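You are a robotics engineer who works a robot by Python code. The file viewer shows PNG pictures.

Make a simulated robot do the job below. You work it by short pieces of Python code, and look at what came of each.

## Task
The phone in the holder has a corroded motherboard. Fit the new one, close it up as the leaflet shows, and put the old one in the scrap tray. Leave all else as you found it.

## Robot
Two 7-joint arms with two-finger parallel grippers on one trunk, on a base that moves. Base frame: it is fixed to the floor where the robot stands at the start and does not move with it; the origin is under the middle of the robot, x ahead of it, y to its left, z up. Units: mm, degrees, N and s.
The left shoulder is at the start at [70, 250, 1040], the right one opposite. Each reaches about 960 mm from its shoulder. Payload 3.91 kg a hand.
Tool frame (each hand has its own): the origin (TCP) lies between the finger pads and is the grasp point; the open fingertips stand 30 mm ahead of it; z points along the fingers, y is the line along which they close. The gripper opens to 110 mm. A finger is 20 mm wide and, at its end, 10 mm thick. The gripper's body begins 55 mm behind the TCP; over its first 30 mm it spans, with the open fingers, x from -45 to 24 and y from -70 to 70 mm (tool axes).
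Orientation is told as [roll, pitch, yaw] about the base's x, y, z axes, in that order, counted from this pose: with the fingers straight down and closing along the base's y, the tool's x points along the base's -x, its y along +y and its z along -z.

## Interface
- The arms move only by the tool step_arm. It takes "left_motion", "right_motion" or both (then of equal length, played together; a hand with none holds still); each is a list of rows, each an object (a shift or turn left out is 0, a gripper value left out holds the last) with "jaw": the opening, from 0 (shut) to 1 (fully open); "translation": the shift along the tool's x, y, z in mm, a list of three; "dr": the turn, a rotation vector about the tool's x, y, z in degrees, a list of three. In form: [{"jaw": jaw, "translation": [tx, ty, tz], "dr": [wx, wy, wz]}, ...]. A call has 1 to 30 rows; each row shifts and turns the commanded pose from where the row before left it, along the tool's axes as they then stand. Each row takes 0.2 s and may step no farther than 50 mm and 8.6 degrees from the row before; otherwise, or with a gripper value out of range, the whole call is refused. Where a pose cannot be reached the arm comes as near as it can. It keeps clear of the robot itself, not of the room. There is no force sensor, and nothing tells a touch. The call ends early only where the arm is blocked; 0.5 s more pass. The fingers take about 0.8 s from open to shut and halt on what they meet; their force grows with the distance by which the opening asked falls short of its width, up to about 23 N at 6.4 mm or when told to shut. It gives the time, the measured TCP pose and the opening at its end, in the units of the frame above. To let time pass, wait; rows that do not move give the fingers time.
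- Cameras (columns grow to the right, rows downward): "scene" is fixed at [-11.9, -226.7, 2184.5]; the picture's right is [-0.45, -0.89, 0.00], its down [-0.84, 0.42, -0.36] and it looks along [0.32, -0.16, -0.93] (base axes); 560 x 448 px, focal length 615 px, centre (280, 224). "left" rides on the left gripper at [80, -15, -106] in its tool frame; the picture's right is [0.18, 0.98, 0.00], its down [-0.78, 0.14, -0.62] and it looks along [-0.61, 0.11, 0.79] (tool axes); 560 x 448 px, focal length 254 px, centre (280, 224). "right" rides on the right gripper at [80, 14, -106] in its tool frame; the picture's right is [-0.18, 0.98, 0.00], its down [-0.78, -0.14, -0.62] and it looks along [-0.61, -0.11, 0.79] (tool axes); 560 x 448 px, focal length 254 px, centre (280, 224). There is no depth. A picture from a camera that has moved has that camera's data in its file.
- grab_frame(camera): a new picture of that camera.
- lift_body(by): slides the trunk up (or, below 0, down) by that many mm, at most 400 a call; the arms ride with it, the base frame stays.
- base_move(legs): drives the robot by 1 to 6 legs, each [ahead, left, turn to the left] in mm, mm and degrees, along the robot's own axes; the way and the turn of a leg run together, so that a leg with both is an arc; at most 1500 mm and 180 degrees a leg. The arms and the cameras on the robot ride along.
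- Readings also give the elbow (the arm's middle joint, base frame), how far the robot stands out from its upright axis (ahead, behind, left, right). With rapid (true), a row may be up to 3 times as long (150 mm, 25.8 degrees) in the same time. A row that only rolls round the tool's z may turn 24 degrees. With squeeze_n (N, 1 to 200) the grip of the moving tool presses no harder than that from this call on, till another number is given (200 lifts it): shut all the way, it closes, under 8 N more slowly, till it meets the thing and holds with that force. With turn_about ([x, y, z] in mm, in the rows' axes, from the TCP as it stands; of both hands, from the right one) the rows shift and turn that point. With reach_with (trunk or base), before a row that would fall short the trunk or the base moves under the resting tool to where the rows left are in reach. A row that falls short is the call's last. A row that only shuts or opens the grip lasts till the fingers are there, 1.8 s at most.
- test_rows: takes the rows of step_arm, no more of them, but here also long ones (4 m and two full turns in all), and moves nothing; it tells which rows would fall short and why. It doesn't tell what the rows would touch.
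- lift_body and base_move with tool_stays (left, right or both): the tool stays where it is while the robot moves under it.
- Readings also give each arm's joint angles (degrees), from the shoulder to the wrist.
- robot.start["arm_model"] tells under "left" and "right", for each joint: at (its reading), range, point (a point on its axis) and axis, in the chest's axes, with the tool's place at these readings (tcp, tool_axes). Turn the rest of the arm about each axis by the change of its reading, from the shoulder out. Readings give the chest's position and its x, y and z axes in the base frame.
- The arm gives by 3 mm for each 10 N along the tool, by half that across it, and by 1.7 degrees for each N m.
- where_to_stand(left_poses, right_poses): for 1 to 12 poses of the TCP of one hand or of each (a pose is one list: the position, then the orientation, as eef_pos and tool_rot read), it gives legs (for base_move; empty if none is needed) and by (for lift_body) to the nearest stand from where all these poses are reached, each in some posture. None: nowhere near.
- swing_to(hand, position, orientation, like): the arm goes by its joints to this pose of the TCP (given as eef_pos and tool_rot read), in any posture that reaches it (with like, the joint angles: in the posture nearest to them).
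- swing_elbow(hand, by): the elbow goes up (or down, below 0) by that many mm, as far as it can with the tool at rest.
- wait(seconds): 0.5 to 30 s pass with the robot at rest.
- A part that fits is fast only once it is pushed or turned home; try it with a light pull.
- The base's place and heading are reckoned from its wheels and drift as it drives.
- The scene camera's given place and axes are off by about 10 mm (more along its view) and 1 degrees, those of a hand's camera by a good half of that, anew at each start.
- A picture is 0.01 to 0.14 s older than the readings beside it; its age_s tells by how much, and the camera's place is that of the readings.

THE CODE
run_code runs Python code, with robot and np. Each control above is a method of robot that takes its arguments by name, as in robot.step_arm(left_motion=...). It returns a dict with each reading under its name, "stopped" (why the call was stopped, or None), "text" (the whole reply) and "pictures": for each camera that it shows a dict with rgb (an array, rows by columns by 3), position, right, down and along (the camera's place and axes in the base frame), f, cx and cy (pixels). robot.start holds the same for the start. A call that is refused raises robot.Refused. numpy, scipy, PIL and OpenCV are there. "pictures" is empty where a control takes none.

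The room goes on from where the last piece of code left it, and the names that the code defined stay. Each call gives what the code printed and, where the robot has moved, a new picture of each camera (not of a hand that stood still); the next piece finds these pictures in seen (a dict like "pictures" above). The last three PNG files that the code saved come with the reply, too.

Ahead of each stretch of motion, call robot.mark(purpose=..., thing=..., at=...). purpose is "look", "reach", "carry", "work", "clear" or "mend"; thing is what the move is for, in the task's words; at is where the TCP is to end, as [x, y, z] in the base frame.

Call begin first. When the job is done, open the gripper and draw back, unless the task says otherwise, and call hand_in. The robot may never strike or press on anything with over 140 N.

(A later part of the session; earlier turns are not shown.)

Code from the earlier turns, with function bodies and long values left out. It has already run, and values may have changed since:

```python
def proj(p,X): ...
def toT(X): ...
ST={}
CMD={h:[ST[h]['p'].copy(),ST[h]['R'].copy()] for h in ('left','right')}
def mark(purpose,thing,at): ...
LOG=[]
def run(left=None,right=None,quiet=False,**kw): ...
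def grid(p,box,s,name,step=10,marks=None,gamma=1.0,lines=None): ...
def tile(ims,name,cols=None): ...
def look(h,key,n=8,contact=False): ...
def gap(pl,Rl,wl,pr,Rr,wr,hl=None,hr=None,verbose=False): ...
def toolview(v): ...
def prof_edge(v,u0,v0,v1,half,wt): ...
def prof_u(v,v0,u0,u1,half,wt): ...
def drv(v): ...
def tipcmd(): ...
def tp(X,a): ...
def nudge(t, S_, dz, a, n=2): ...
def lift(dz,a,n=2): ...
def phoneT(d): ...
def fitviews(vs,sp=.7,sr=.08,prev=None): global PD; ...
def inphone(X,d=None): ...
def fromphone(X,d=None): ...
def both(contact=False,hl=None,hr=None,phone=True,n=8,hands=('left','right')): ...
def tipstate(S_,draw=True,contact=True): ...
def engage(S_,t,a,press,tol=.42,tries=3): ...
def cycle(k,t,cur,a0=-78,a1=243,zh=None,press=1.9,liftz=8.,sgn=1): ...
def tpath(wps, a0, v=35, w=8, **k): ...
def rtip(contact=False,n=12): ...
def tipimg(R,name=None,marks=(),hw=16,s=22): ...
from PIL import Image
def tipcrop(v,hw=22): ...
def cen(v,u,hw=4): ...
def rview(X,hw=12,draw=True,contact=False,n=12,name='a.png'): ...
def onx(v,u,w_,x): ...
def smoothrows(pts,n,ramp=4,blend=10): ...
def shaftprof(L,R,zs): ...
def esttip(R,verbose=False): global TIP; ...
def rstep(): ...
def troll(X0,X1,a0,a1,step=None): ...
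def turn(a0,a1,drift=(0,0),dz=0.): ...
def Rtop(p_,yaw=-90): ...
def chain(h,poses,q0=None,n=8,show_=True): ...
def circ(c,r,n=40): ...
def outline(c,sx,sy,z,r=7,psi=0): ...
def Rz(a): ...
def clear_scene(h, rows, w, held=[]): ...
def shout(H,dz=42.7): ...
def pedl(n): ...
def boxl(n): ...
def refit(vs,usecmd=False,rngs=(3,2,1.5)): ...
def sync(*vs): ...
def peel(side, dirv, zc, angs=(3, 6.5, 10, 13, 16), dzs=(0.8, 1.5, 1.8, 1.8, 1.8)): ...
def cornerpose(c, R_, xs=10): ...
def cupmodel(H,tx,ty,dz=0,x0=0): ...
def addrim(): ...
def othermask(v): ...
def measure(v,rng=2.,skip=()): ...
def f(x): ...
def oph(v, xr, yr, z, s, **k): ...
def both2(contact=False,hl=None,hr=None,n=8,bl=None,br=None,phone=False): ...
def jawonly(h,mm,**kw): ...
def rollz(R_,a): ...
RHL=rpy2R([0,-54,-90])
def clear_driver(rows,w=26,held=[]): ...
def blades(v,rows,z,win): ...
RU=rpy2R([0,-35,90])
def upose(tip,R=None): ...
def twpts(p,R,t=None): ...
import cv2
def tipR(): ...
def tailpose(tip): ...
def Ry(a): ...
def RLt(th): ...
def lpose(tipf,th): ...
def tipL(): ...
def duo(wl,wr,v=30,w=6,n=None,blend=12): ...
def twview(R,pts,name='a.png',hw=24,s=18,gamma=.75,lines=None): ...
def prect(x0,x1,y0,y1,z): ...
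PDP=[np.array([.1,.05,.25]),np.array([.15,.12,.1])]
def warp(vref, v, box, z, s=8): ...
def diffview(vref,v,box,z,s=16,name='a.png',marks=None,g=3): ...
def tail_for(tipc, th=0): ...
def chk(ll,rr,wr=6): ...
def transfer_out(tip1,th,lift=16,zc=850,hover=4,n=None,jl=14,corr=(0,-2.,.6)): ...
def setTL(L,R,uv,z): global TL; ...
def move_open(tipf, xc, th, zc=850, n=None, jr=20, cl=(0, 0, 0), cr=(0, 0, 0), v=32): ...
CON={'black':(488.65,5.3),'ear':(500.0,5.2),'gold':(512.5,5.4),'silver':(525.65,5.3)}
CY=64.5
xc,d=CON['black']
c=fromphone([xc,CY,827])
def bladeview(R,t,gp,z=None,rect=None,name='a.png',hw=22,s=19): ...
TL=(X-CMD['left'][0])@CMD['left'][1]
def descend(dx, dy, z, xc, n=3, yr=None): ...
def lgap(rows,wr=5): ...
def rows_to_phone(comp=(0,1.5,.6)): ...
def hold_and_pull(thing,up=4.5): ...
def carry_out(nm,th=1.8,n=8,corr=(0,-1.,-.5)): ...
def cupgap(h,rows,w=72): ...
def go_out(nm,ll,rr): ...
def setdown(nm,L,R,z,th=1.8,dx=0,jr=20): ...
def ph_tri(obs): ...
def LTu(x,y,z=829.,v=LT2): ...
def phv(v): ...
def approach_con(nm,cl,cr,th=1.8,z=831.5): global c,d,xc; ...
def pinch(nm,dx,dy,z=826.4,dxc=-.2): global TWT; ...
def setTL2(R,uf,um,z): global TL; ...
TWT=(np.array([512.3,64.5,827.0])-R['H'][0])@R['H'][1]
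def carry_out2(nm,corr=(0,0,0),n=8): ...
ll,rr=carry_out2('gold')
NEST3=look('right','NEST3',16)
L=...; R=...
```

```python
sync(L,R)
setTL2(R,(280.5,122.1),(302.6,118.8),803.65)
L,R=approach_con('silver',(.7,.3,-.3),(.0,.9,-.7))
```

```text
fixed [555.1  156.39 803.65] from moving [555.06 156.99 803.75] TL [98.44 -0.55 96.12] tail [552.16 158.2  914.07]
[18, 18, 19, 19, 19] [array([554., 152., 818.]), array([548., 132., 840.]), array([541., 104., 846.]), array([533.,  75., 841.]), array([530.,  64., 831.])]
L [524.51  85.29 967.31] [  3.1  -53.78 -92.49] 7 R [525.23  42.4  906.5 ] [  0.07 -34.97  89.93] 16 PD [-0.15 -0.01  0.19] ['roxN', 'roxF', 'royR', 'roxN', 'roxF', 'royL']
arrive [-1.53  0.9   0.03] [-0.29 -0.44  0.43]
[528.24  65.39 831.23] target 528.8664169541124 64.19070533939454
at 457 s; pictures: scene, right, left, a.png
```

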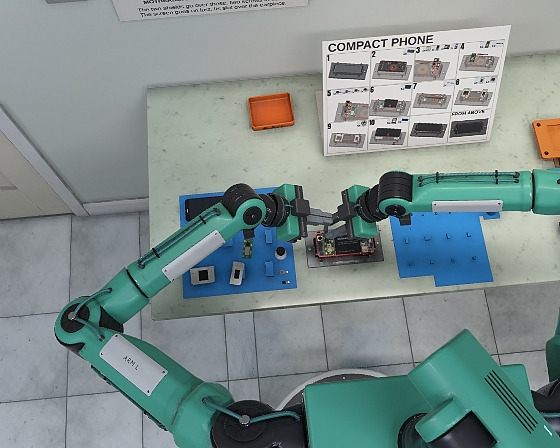

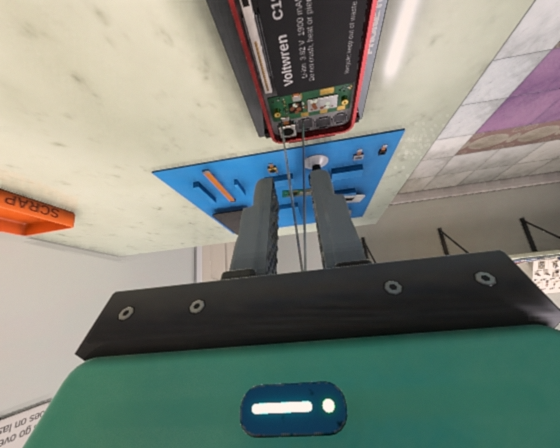

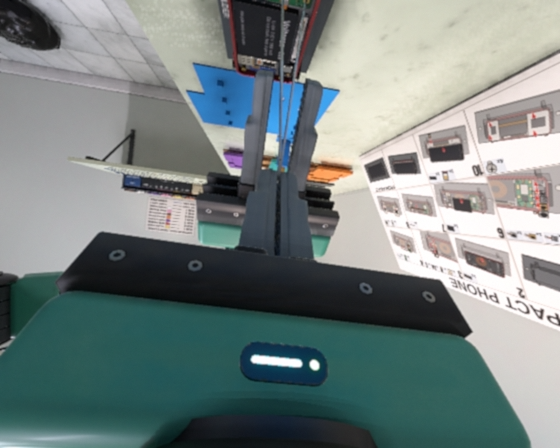

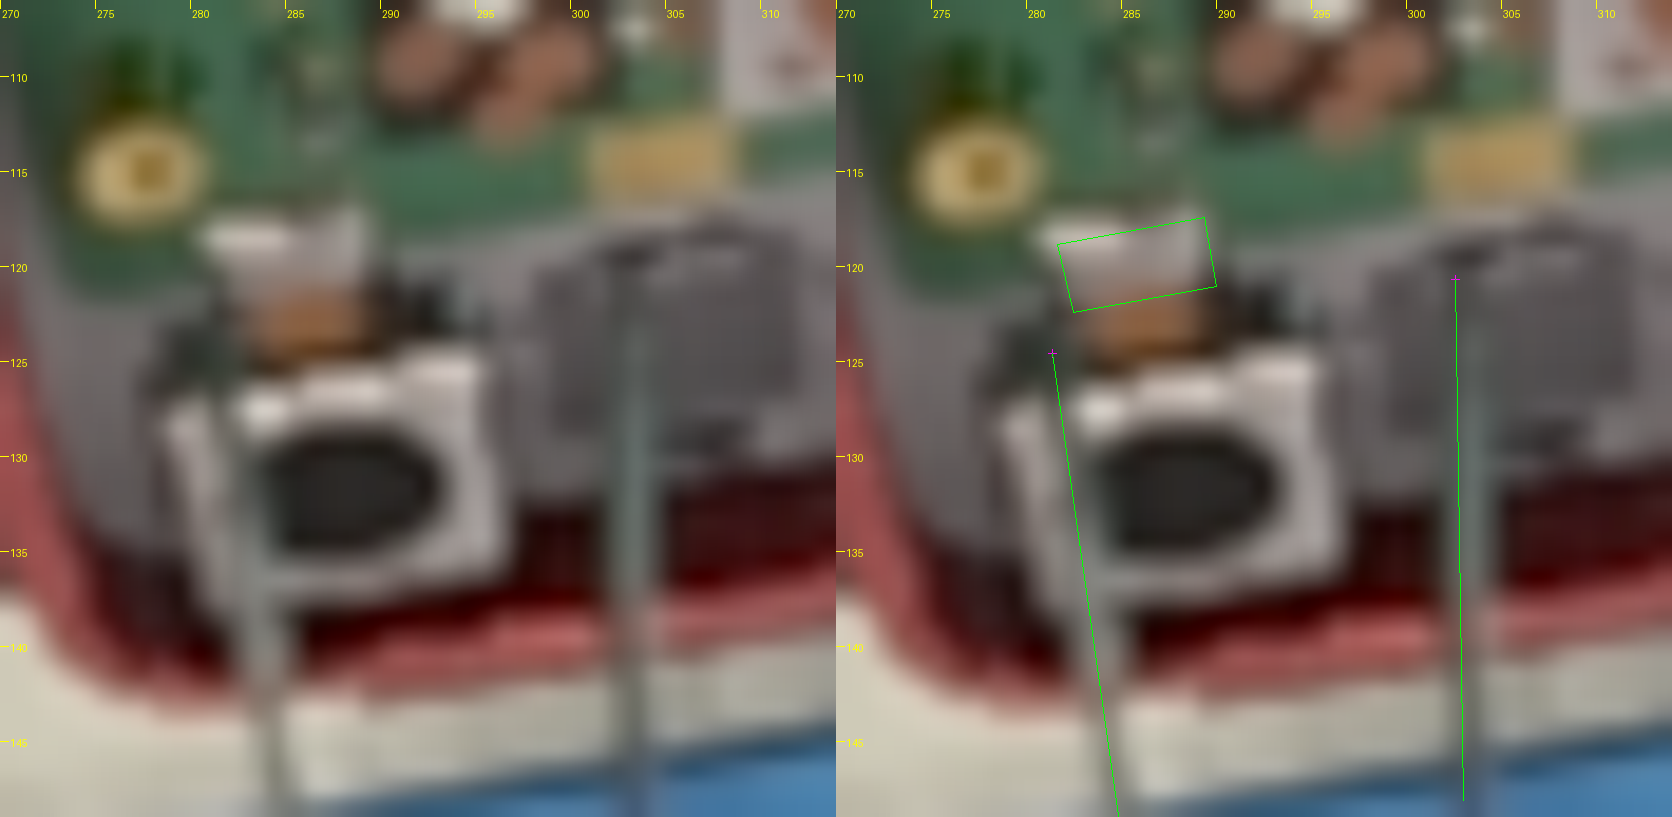

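```python
L,R=pinch('silver',1.0,-.2,z=826.6,dxc=0.2)
```

```text
L [525.62  84.18 963.31] [  3.27 -53.79 -92.59] 7 R [526.28  43.15 901.8 ] [  0.14 -34.9   89.89] 15 PD [-0.15 -0.01  0.21] ['roxN', 'roxF', 'royR', 'roxN', 'roxF', 'royL']
tip [529.68  64.67 827.18] lag [ 0.11 -0.91  0.63] [526.03  65.28 826.5 ]
right jaw 0 w 3.1 dt 0.5
L [525.42  84.21 963.59] [  3.2  -53.78 -92.56] 8 R [526.24  42.38 901.74] [ -0.1  -34.79  90.  ] 13 PD [0.27 0.03 0.13] ['roxN', 'roxF', 'royR', 'roxN', 'roxF', 'royL']
[529.37  64.72 827.45] [526.26  64.36 826.4 ]
at 458 s; pictures: scene, right, left, a.png
```

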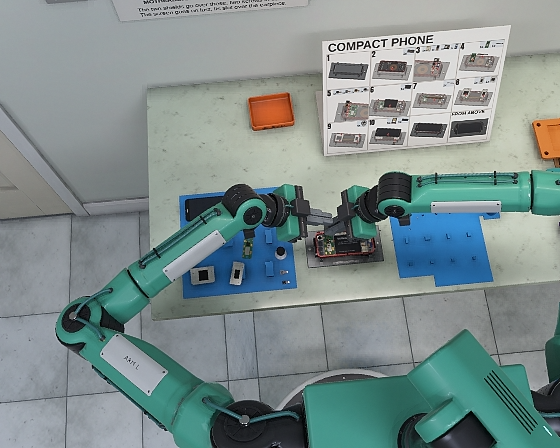

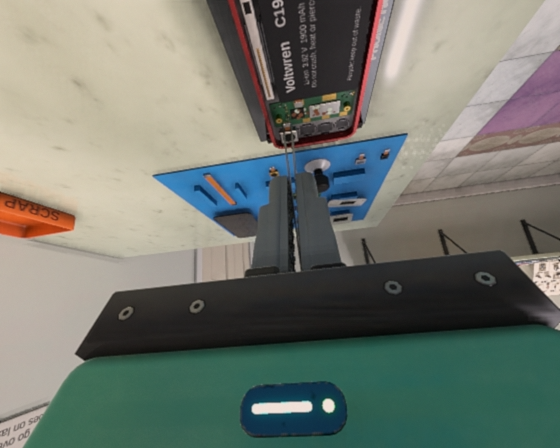

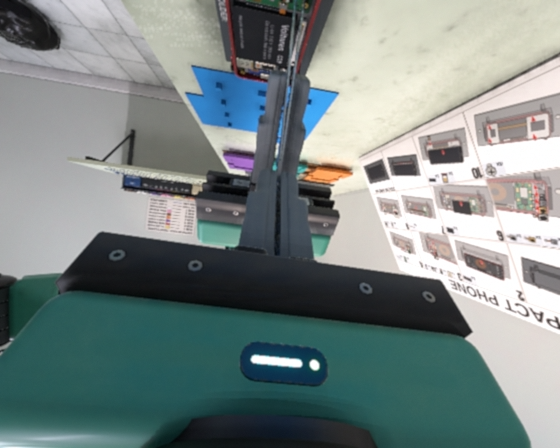

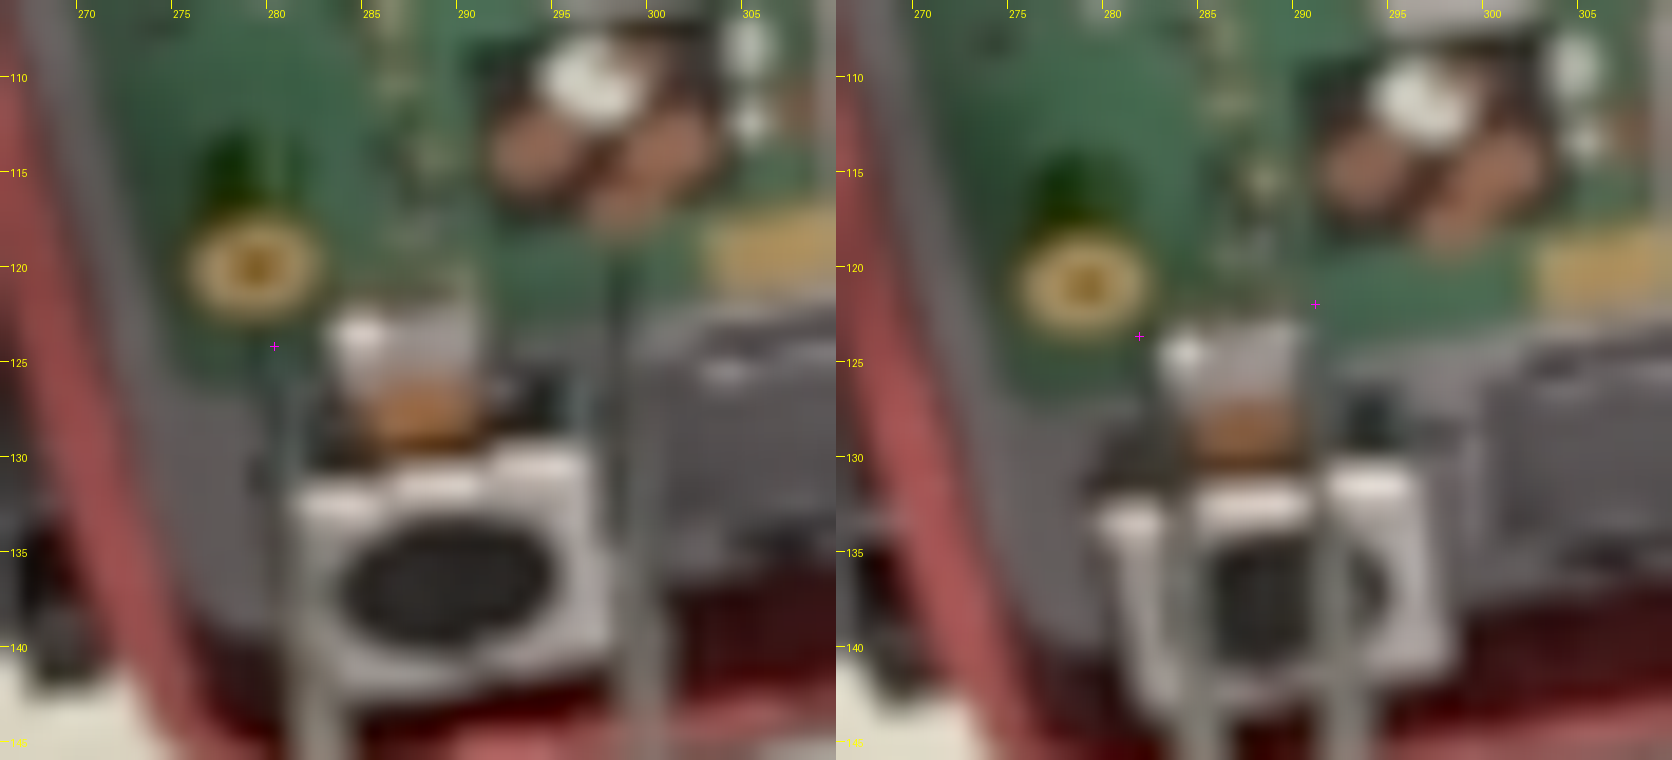

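```python
TWT=(np.array([526.1,64.6,827.1])-R['H'][0])@R['H'][1];print(TWT)
g=lgap(rows_to_phone());print(g)
if min(g)>=7: L,R=hold_and_pull('the silver module',up=7)
```

```text
[24.34  0.26 73.98]
[19, 20, 27, 24, 16, 9, 12, 21]
[19, 20, 27, 24, 16, 9, 12, 21]
L [508.79  78.46 849.3 ] [  0.19 -53.99 -90.35] 3 R [525.99  42.68 901.92] [ -0.08 -34.72  90.  ] 12 PD [ 0.24 -0.    0.18] ['roxN', 'roxF', 'royL']
w 58.5 3.1
L [508.88  78.57 849.32] [ -0.01 -53.95 -90.27] 3 R [525.27  42.46 908.77] [ -0.14 -34.89  90.1 ] 12 PD [0.33 0.   0.16] ['roxN', 'roxF', 'royL']
w 3.1 lag [-0.45 -0.47 -0.09]
at 463 s; pictures: scene, right, left, a.png
```

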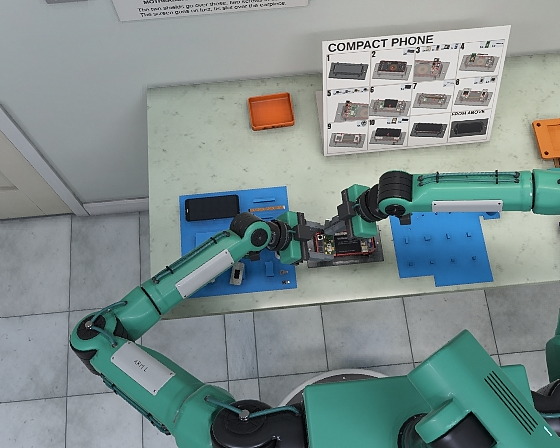

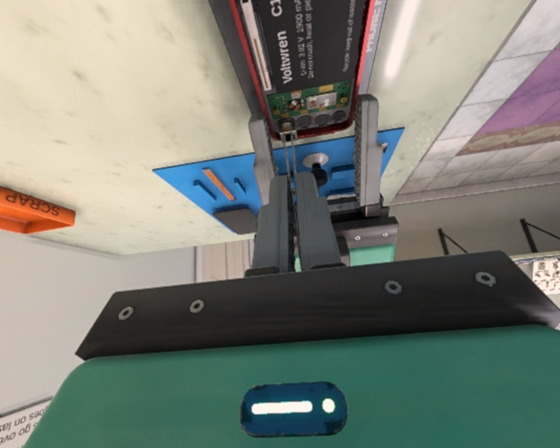

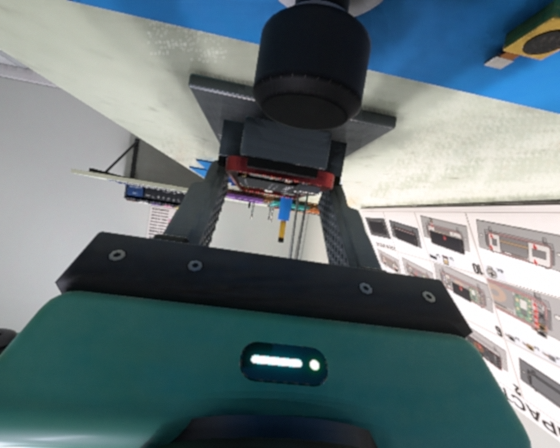

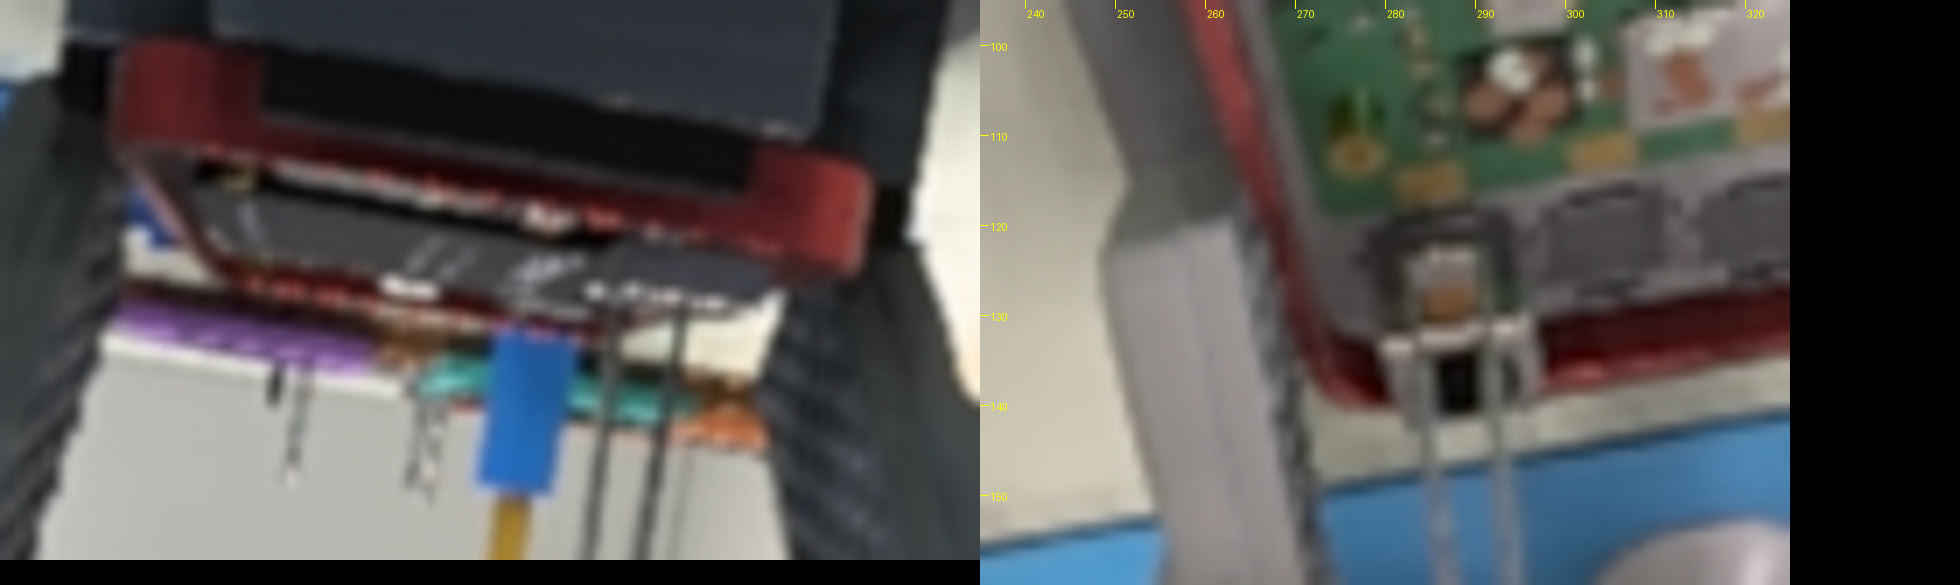

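```python
PDP[0]=np.array([.25,0,.18])
ll,rr=carry_out('silver',corr=(-.5,-.5,-.5))
L,R=go_out('silver',ll,rr)
if 2.5<ST['right']['w']<4: L,R,t=setdown('silver',L,R,804.4)
```

```text
[34, 34, 33, 25, 14, 14, 21, 28, 18, 18, 18] 34.94834913063
L [577.7  177.01 946.9 ] [  3.26 -53.81 -92.79] 7 R [578.58 135.88 882.66] [ -0.12 -34.83  90.04] 18 PD [ 0.1  -0.39  0.13] ['roxN', 'rixF', 'riyL', 'royL']
arrive [1.01 1.12 1.49] [ 0.31  0.37 -1.11]
[578.45 158.15 808.03] [577.64 176.54 944.74] 3.1
left w 0.9
L [577.47 176.49 940.15] [  3.02 -53.94 -92.64] 7 R [578.43 135.73 879.45] [ -0.18 -34.82  90.15] 17 PD [ 0.07 -0.38  0.14] ['roxN', 'rixF', 'riyL', 'royL']
right jaw 20 w 19.7 dt 0.6
L [577.2  176.5  940.16] [  2.99 -53.9  -92.61] 7 R [578.46 135.59 879.51] [ -0.1  -34.77  90.1 ] 17 PD [ 0.08 -0.37  0.18] ['roxN', 'rixF', 'riyL', 'royL']
[578.33 157.99 804.82]
at 467 s; pictures: scene, right, left, a.png
```

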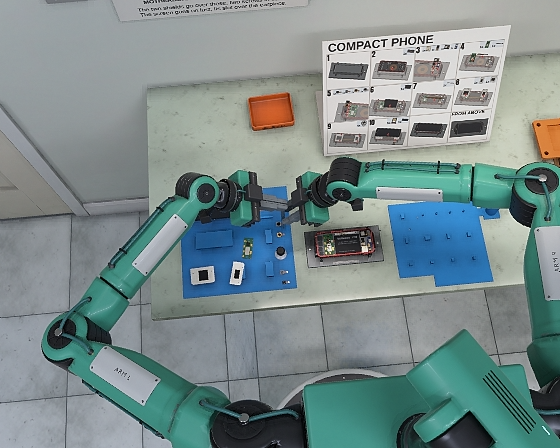

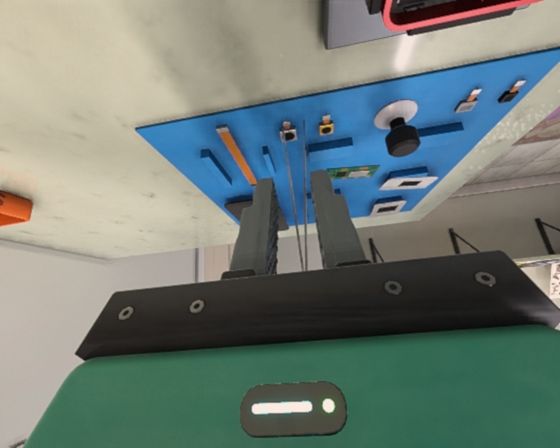

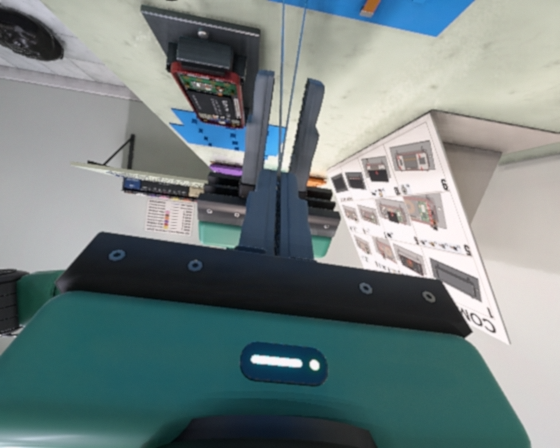

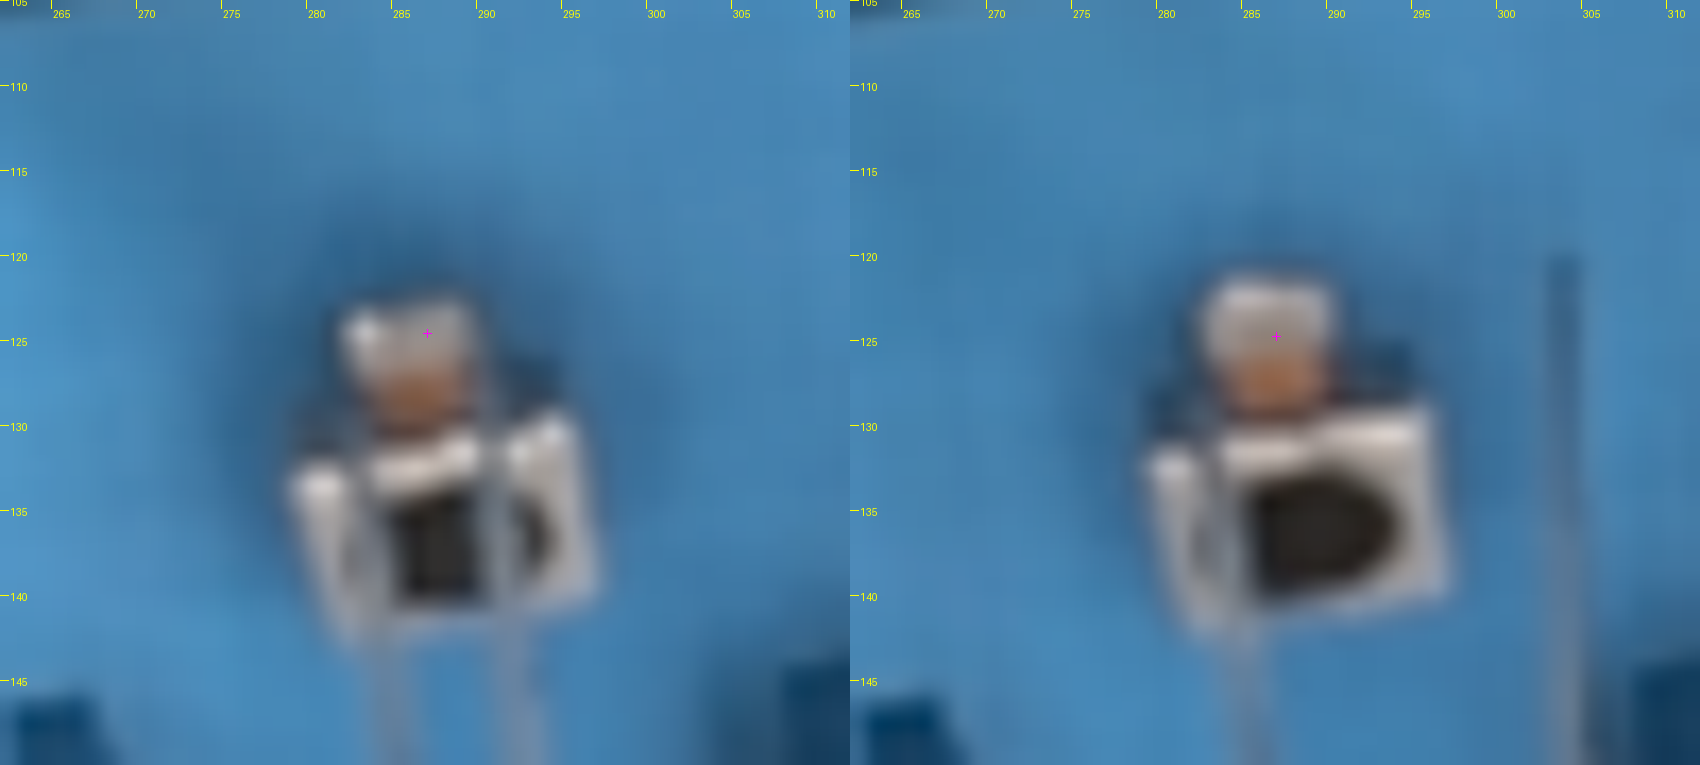

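```python
sync(L,R)
setTL2(R,(281.8,123.5),(303.9,119.9),804.8)
CON['battery']=(516.35,5.3);CYS={'battery':48.1}
def approach_con(nm,cl,cr,th=1.8,z=832.5,hy=1.85,what=None):
    global xc,d,c
    xc,d=CON[nm];cy=CYS.get(nm,CY);c=fromphone([xc,cy,827],PDP[0])
    ll,rr=move_open([c[0]+d/2+1.0,c[1],z],c[0],th,cl=cl,cr=cr,zc=848)
    print([round(gap(a[0],a[1],1,b[0],b[1],20)) for a,b in zip(ll,rr)],[np.round(a[0]+a[1]@TL) for a in ll])
    mark('reach',what or 'plug of the %s, with the tweezers'%nm,rr[-1][0])
    run(left=ll,right=rr,quiet=True)
    L,R=both2();print('arrive',L['H'][0]-CMD['left'][0],R['H'][0]-CMD['right'][0])
    sync(L,R);t=tipL();c=fromphone([xc,cy,827]);print(t,'target',c[0]+d/2+.8,c[1])
    bladeview(R,t,13.8,rect=[prect(xc-d/2,xc+d/2,cy-hy,cy+hy,828.2)])
    return L,R
L,R=approach_con('battery',(1.2,-.3,-.3),(.3,.6,-.7))
```

```text
fixed [581.11 156.53 804.8 ] from moving [580.99 156.76 804.9 ] TL [97.84 -0.4  95.63] tail [578.01 158.11 914.45]
[19, 19, 19, 19, 19, 19] [array([579., 152., 819.]), array([568., 133., 837.]), array([555., 109., 846.]), array([540.,  82., 846.]), array([526.,  57., 841.]), array([521.,  48., 832.])]
L [517.06  67.65 968.54] [  2.89 -53.91 -92.5 ] 7 R [517.13  25.12 906.61] [ -0.07 -34.96  90.09] 15 PD [0.37 0.08 0.09] ['roxN', 'roxF', 'royR', 'roxN', 'roxF', 'royL']
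arrive [-0.45 -0.03  1.03] [ 0.06 -1.11  0.25]
[520.91  47.79 833.23] target 520.1210354762053 48.19075671755179
at 469 s; pictures: scene, right, left, a.png
```

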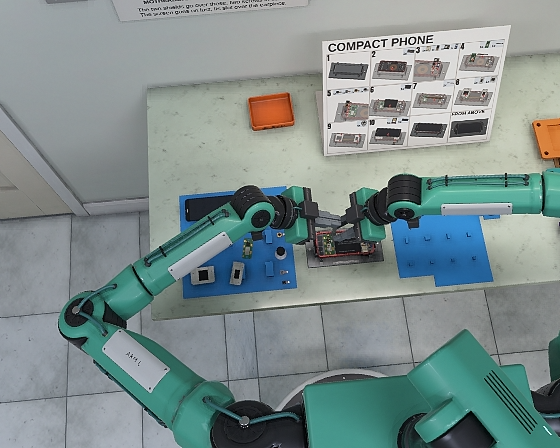

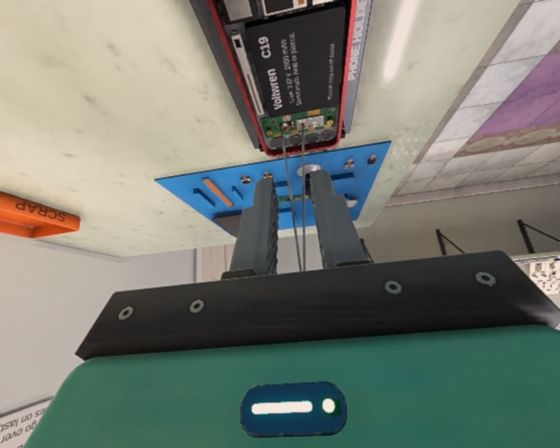

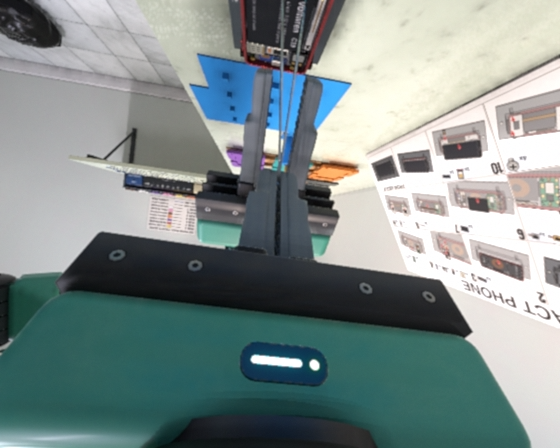

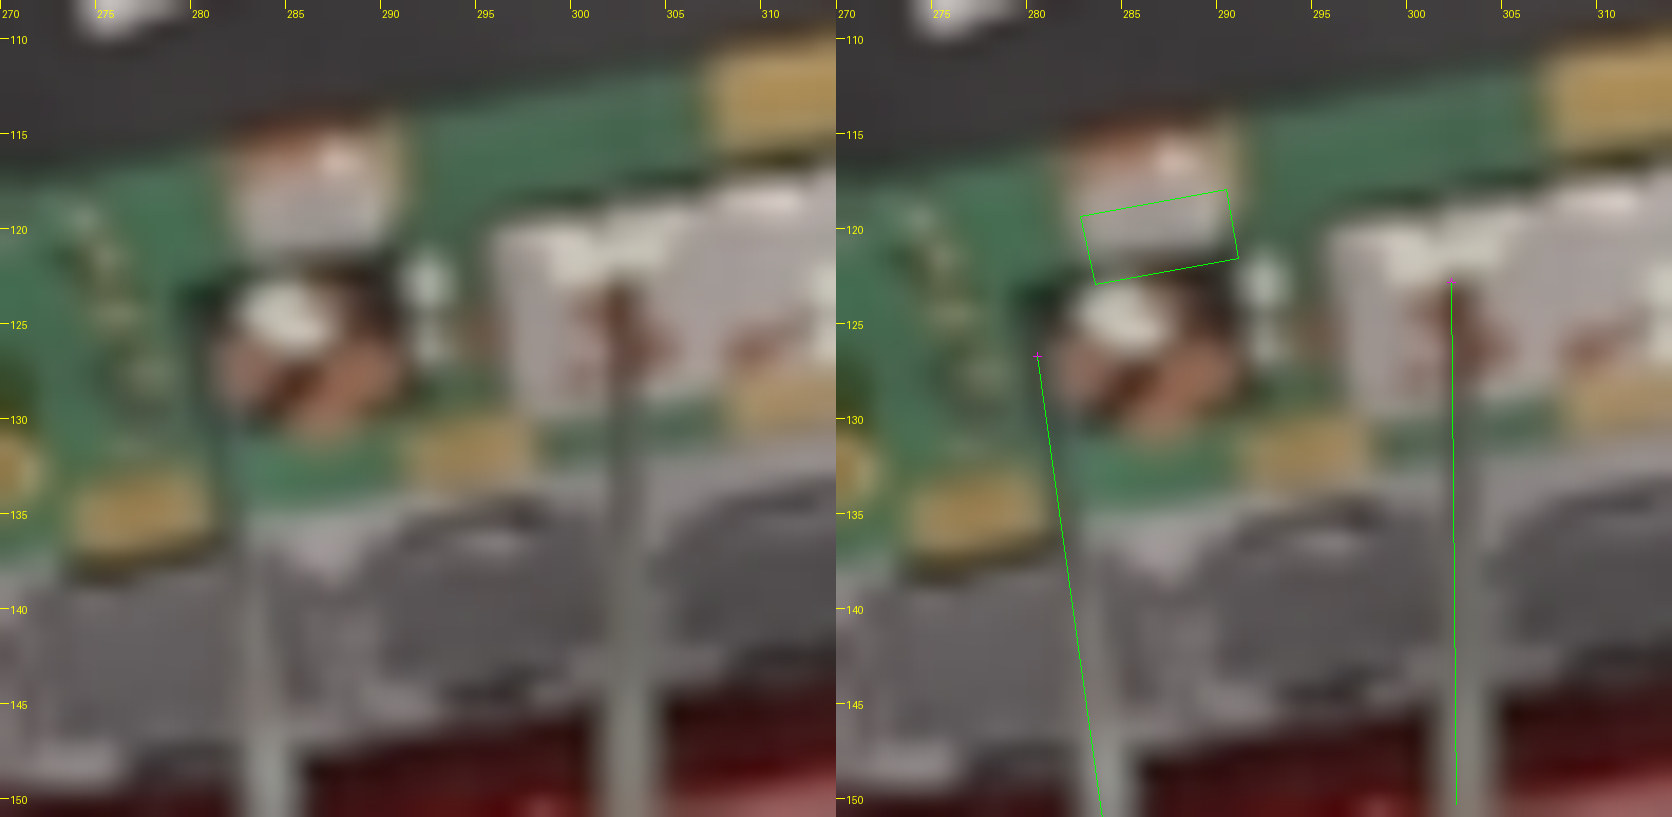

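```python
print(proj(R,prect(509.9,515.1,62.7,66.4,827)).round(1))
L,R=pinch('battery',-.5,-.9,z=826.7,dxc=0.2)
```

```text
[[298.  130.7]
 [291.1 132. ]
 [291.6 135. ]
 [298.5 133.8]
 [298.  130.7]]
L [517.22  67.07 962.48] [  3.03 -53.9  -92.63] 7 R [516.98  24.31 901.7 ] [ -0.   -34.85  90.08] 14 PD [0.37 0.05 0.14] ['roxN', 'roxF', 'royR', 'roxN', 'roxF', 'royL']
tip [520.98  47.34 827.15] lag [0.67 0.32 0.47] [516.69  46.61 827.08]
right jaw 0 w 3.2 dt 0.6
L [517.02  67.   962.31] [  2.85 -53.92 -92.5 ] 7 R [517.31  24.28 901.7 ] [  0.07 -34.81  89.99] 14 PD [0.37 0.06 0.14] ['roxN', 'roxF', 'royR', 'roxN', 'roxF', 'royL']
[520.52  47.24 826.97] [516.96  46.52 827.07]
at 471 s; pictures: scene, right, left, a.png
```

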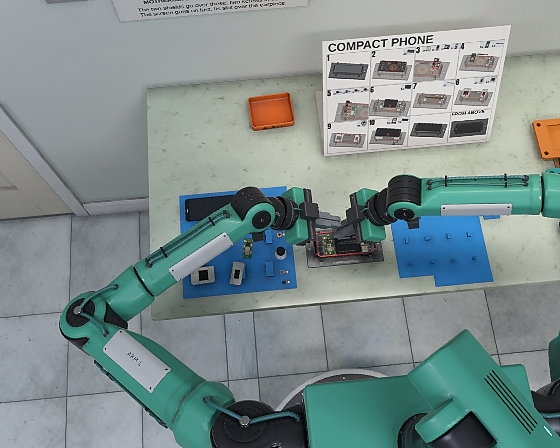

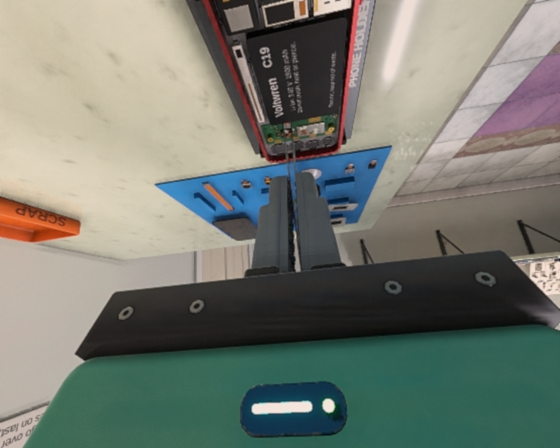

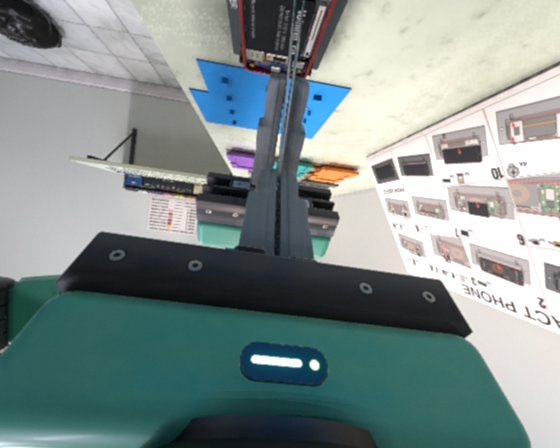

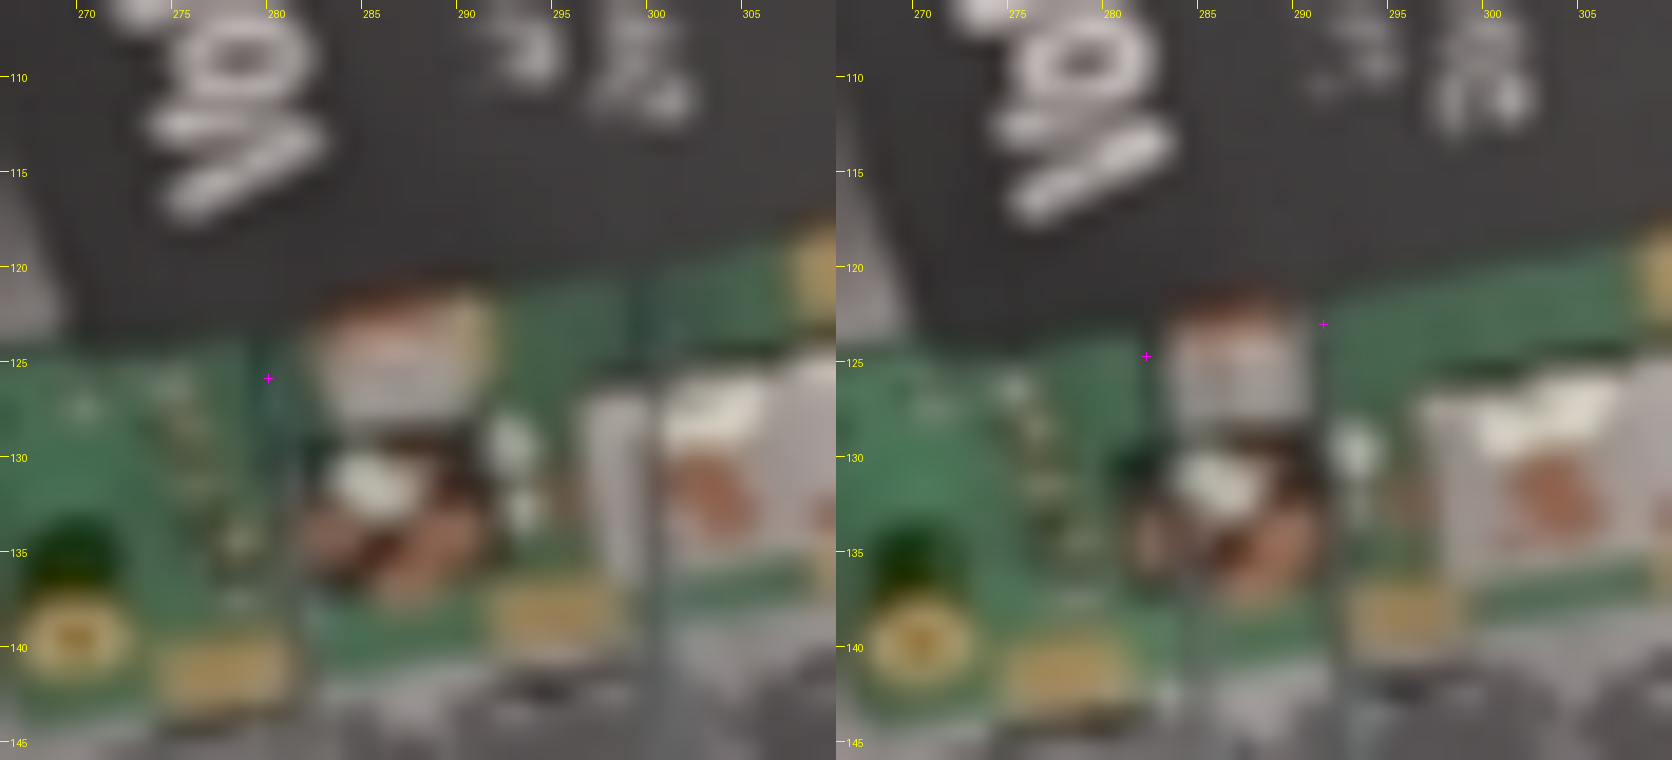

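```python
TWT=(np.array([516.9,46.9,827.05])-R['H'][0])@R['H'][1];print(TWT)
Rb0=R
L,R=hold_and_pull('the battery',up=5)
Image.fromarray(R['rgb']).crop((200,0,380,170)).resize((900,850),Image.BICUBIC).save('b.png')
```

```text
[24.04  0.32 74.21]
[19, 20, 27, 26, 21, 18, 23, 34]
L [508.73  79.29 848.6 ] [ -0.2  -54.08 -90.09] 3 R [517.07  24.08 901.74] [  0.12 -34.83  90.01] 11 PD [0.34 0.09 0.18] ['roxN', 'roxF', 'royL']
w 58.5 3.2
L [508.69  79.44 848.52] [ -0.22 -54.3  -90.1 ] 3 R [517.16  24.83 906.67] [  0.11 -34.85  90.  ] 11 PD [0.3  0.06 0.19] ['roxN', 'roxF', 'royL']
w 3.2 lag [0.02 0.43 0.41]
at 475 s; pictures: scene, right, left, a.png, b.png
```

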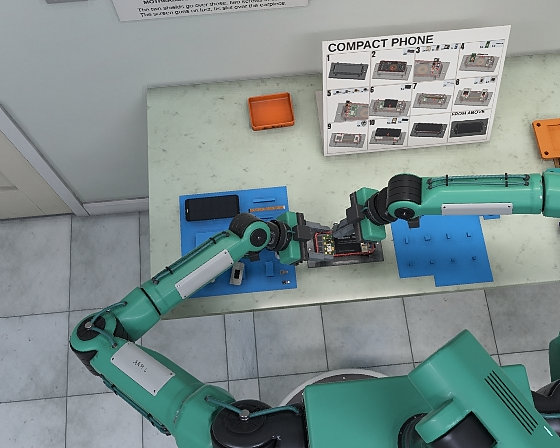

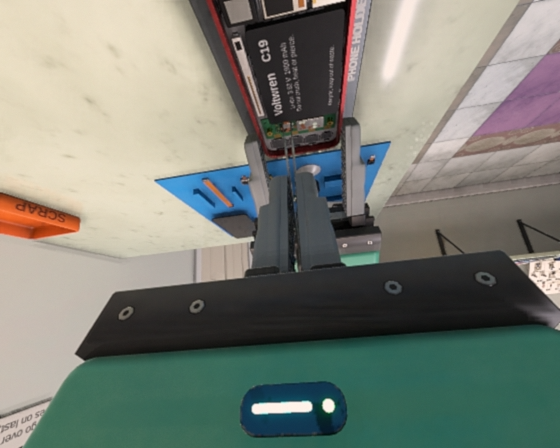

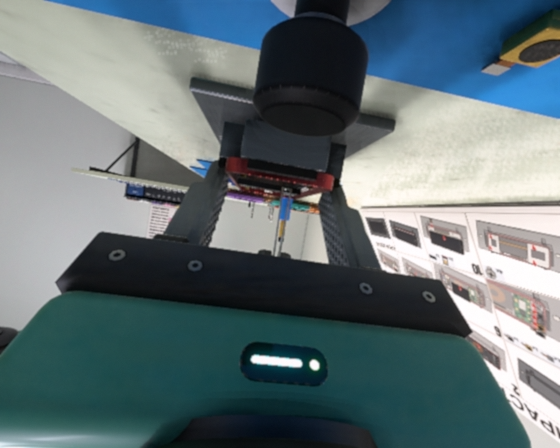

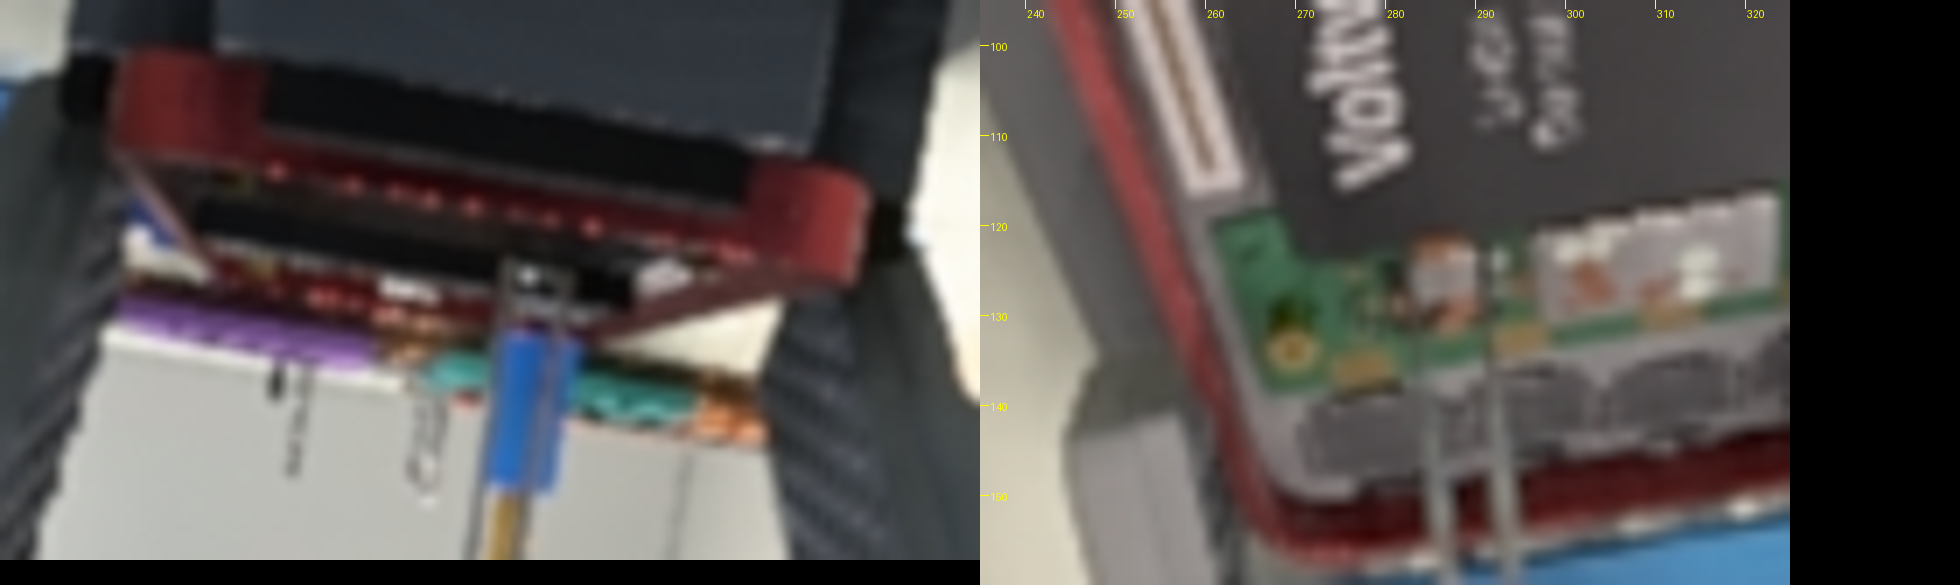

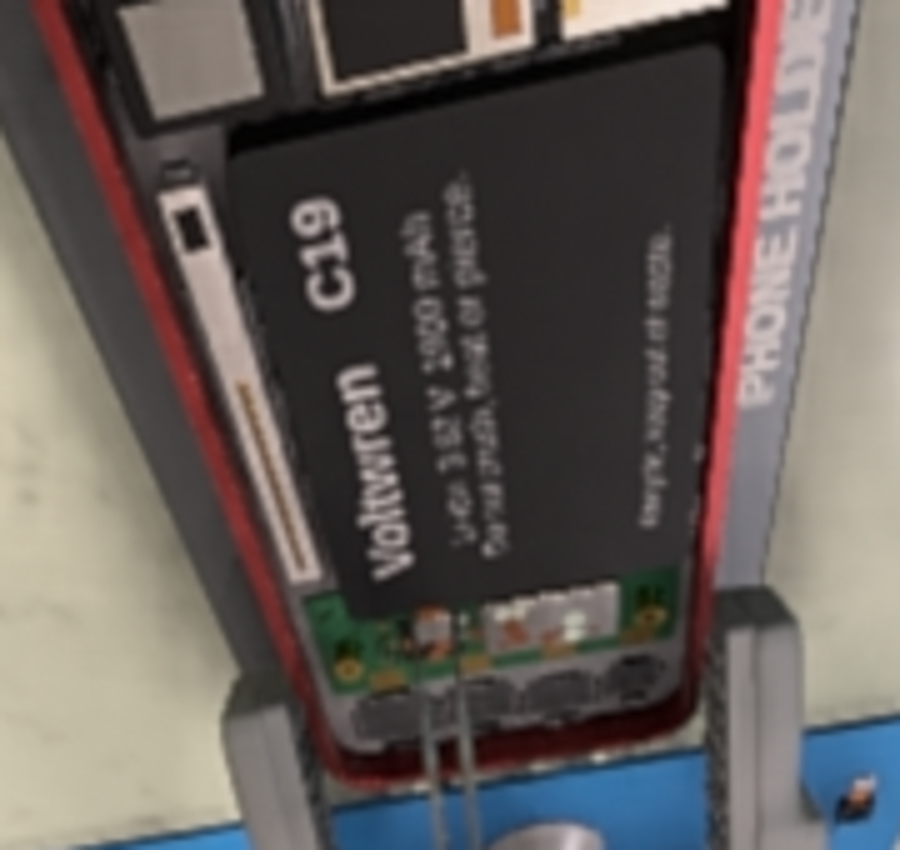

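```python
def shiftpx(va,vb,box):
    a=np.ascontiguousarray(va['rgbf'][box[1]:box[3],box[0]:box[2]].mean(-1)).astype(np.float32);b=np.ascontiguousarray(vb['rgbf'][box[1]:box[3],box[0]:box[2]].mean(-1)).astype(np.float32)
    a=cv2.GaussianBlur(a,(0,0),.8);b=cv2.GaussianBlur(b,(0,0),.8)
    M=np.eye(2,3,dtype=np.float32)
    try: cc,M=cv2.findTransformECC(a,b,M,cv2.MOTION_TRANSLATION,(3,100,1e-5),None,1)
    except cv2.error: return None
    return M[:,2].round(2),round(cc,3)
R2=look('right','Rx',8,contact=True)
for v in (R,R2): print([shiftpx(Rb0,v,b) for b in ((255,35,275,66),(262,95,286,118),(320,42,340,70))])
```

```text
[(array([-1.37, -6.84], dtype=float32), 0.982), (array([-0.6 , -2.15], dtype=float32), 0.977), (array([-1.67, -5.54], dtype=float32), 0.983)]
[(array([-1.36, -6.84], dtype=float32), 0.982), (array([-0.6 , -2.15], dtype=float32), 0.977), (array([-1.67, -5.52], dtype=float32), 0.984)]
at 475 s; pictures: none, as the robot has not moved
```

```python
pr=CMD['right'][0].copy();Rb1=R2
mark('carry','battery out of its bay',pr+[0,0,5])
run(right=[(pr+[0,0,2.5],RU,None),(pr+[0,0,5],RU,None)],quiet=True)
L,R=both2(contact='both')
print([shiftpx(Rb1,R,b) for b in ((253,28,273,59),(262,93,286,116),(318,36,338,64))])
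tile([Image.fromarray(L['rgb']).crop((210,150,350,230)).resize((980,560),Image.BICUBIC),Image.fromarray(R['rgb']).crop((200,0,380,170)).resize((900,850),Image.BICUBIC)],'a.png')
```

```text
L [508.68  79.44 848.52] [ -0.22 -54.3  -90.1 ] 3 R [516.98  24.93 910.27] [  0.1  -34.84  90.04] 12 PD [0.31 0.06 0.19] ['roxN', 'roxF', 'royL']
[(array([-0.92, -4.61], dtype=float32), 0.994), (array([-0.29, -1.75], dtype=float32), 0.94), (array([-1.2 , -3.79], dtype=float32), 0.977)]
at 476 s; pictures: scene, right, a.png
```

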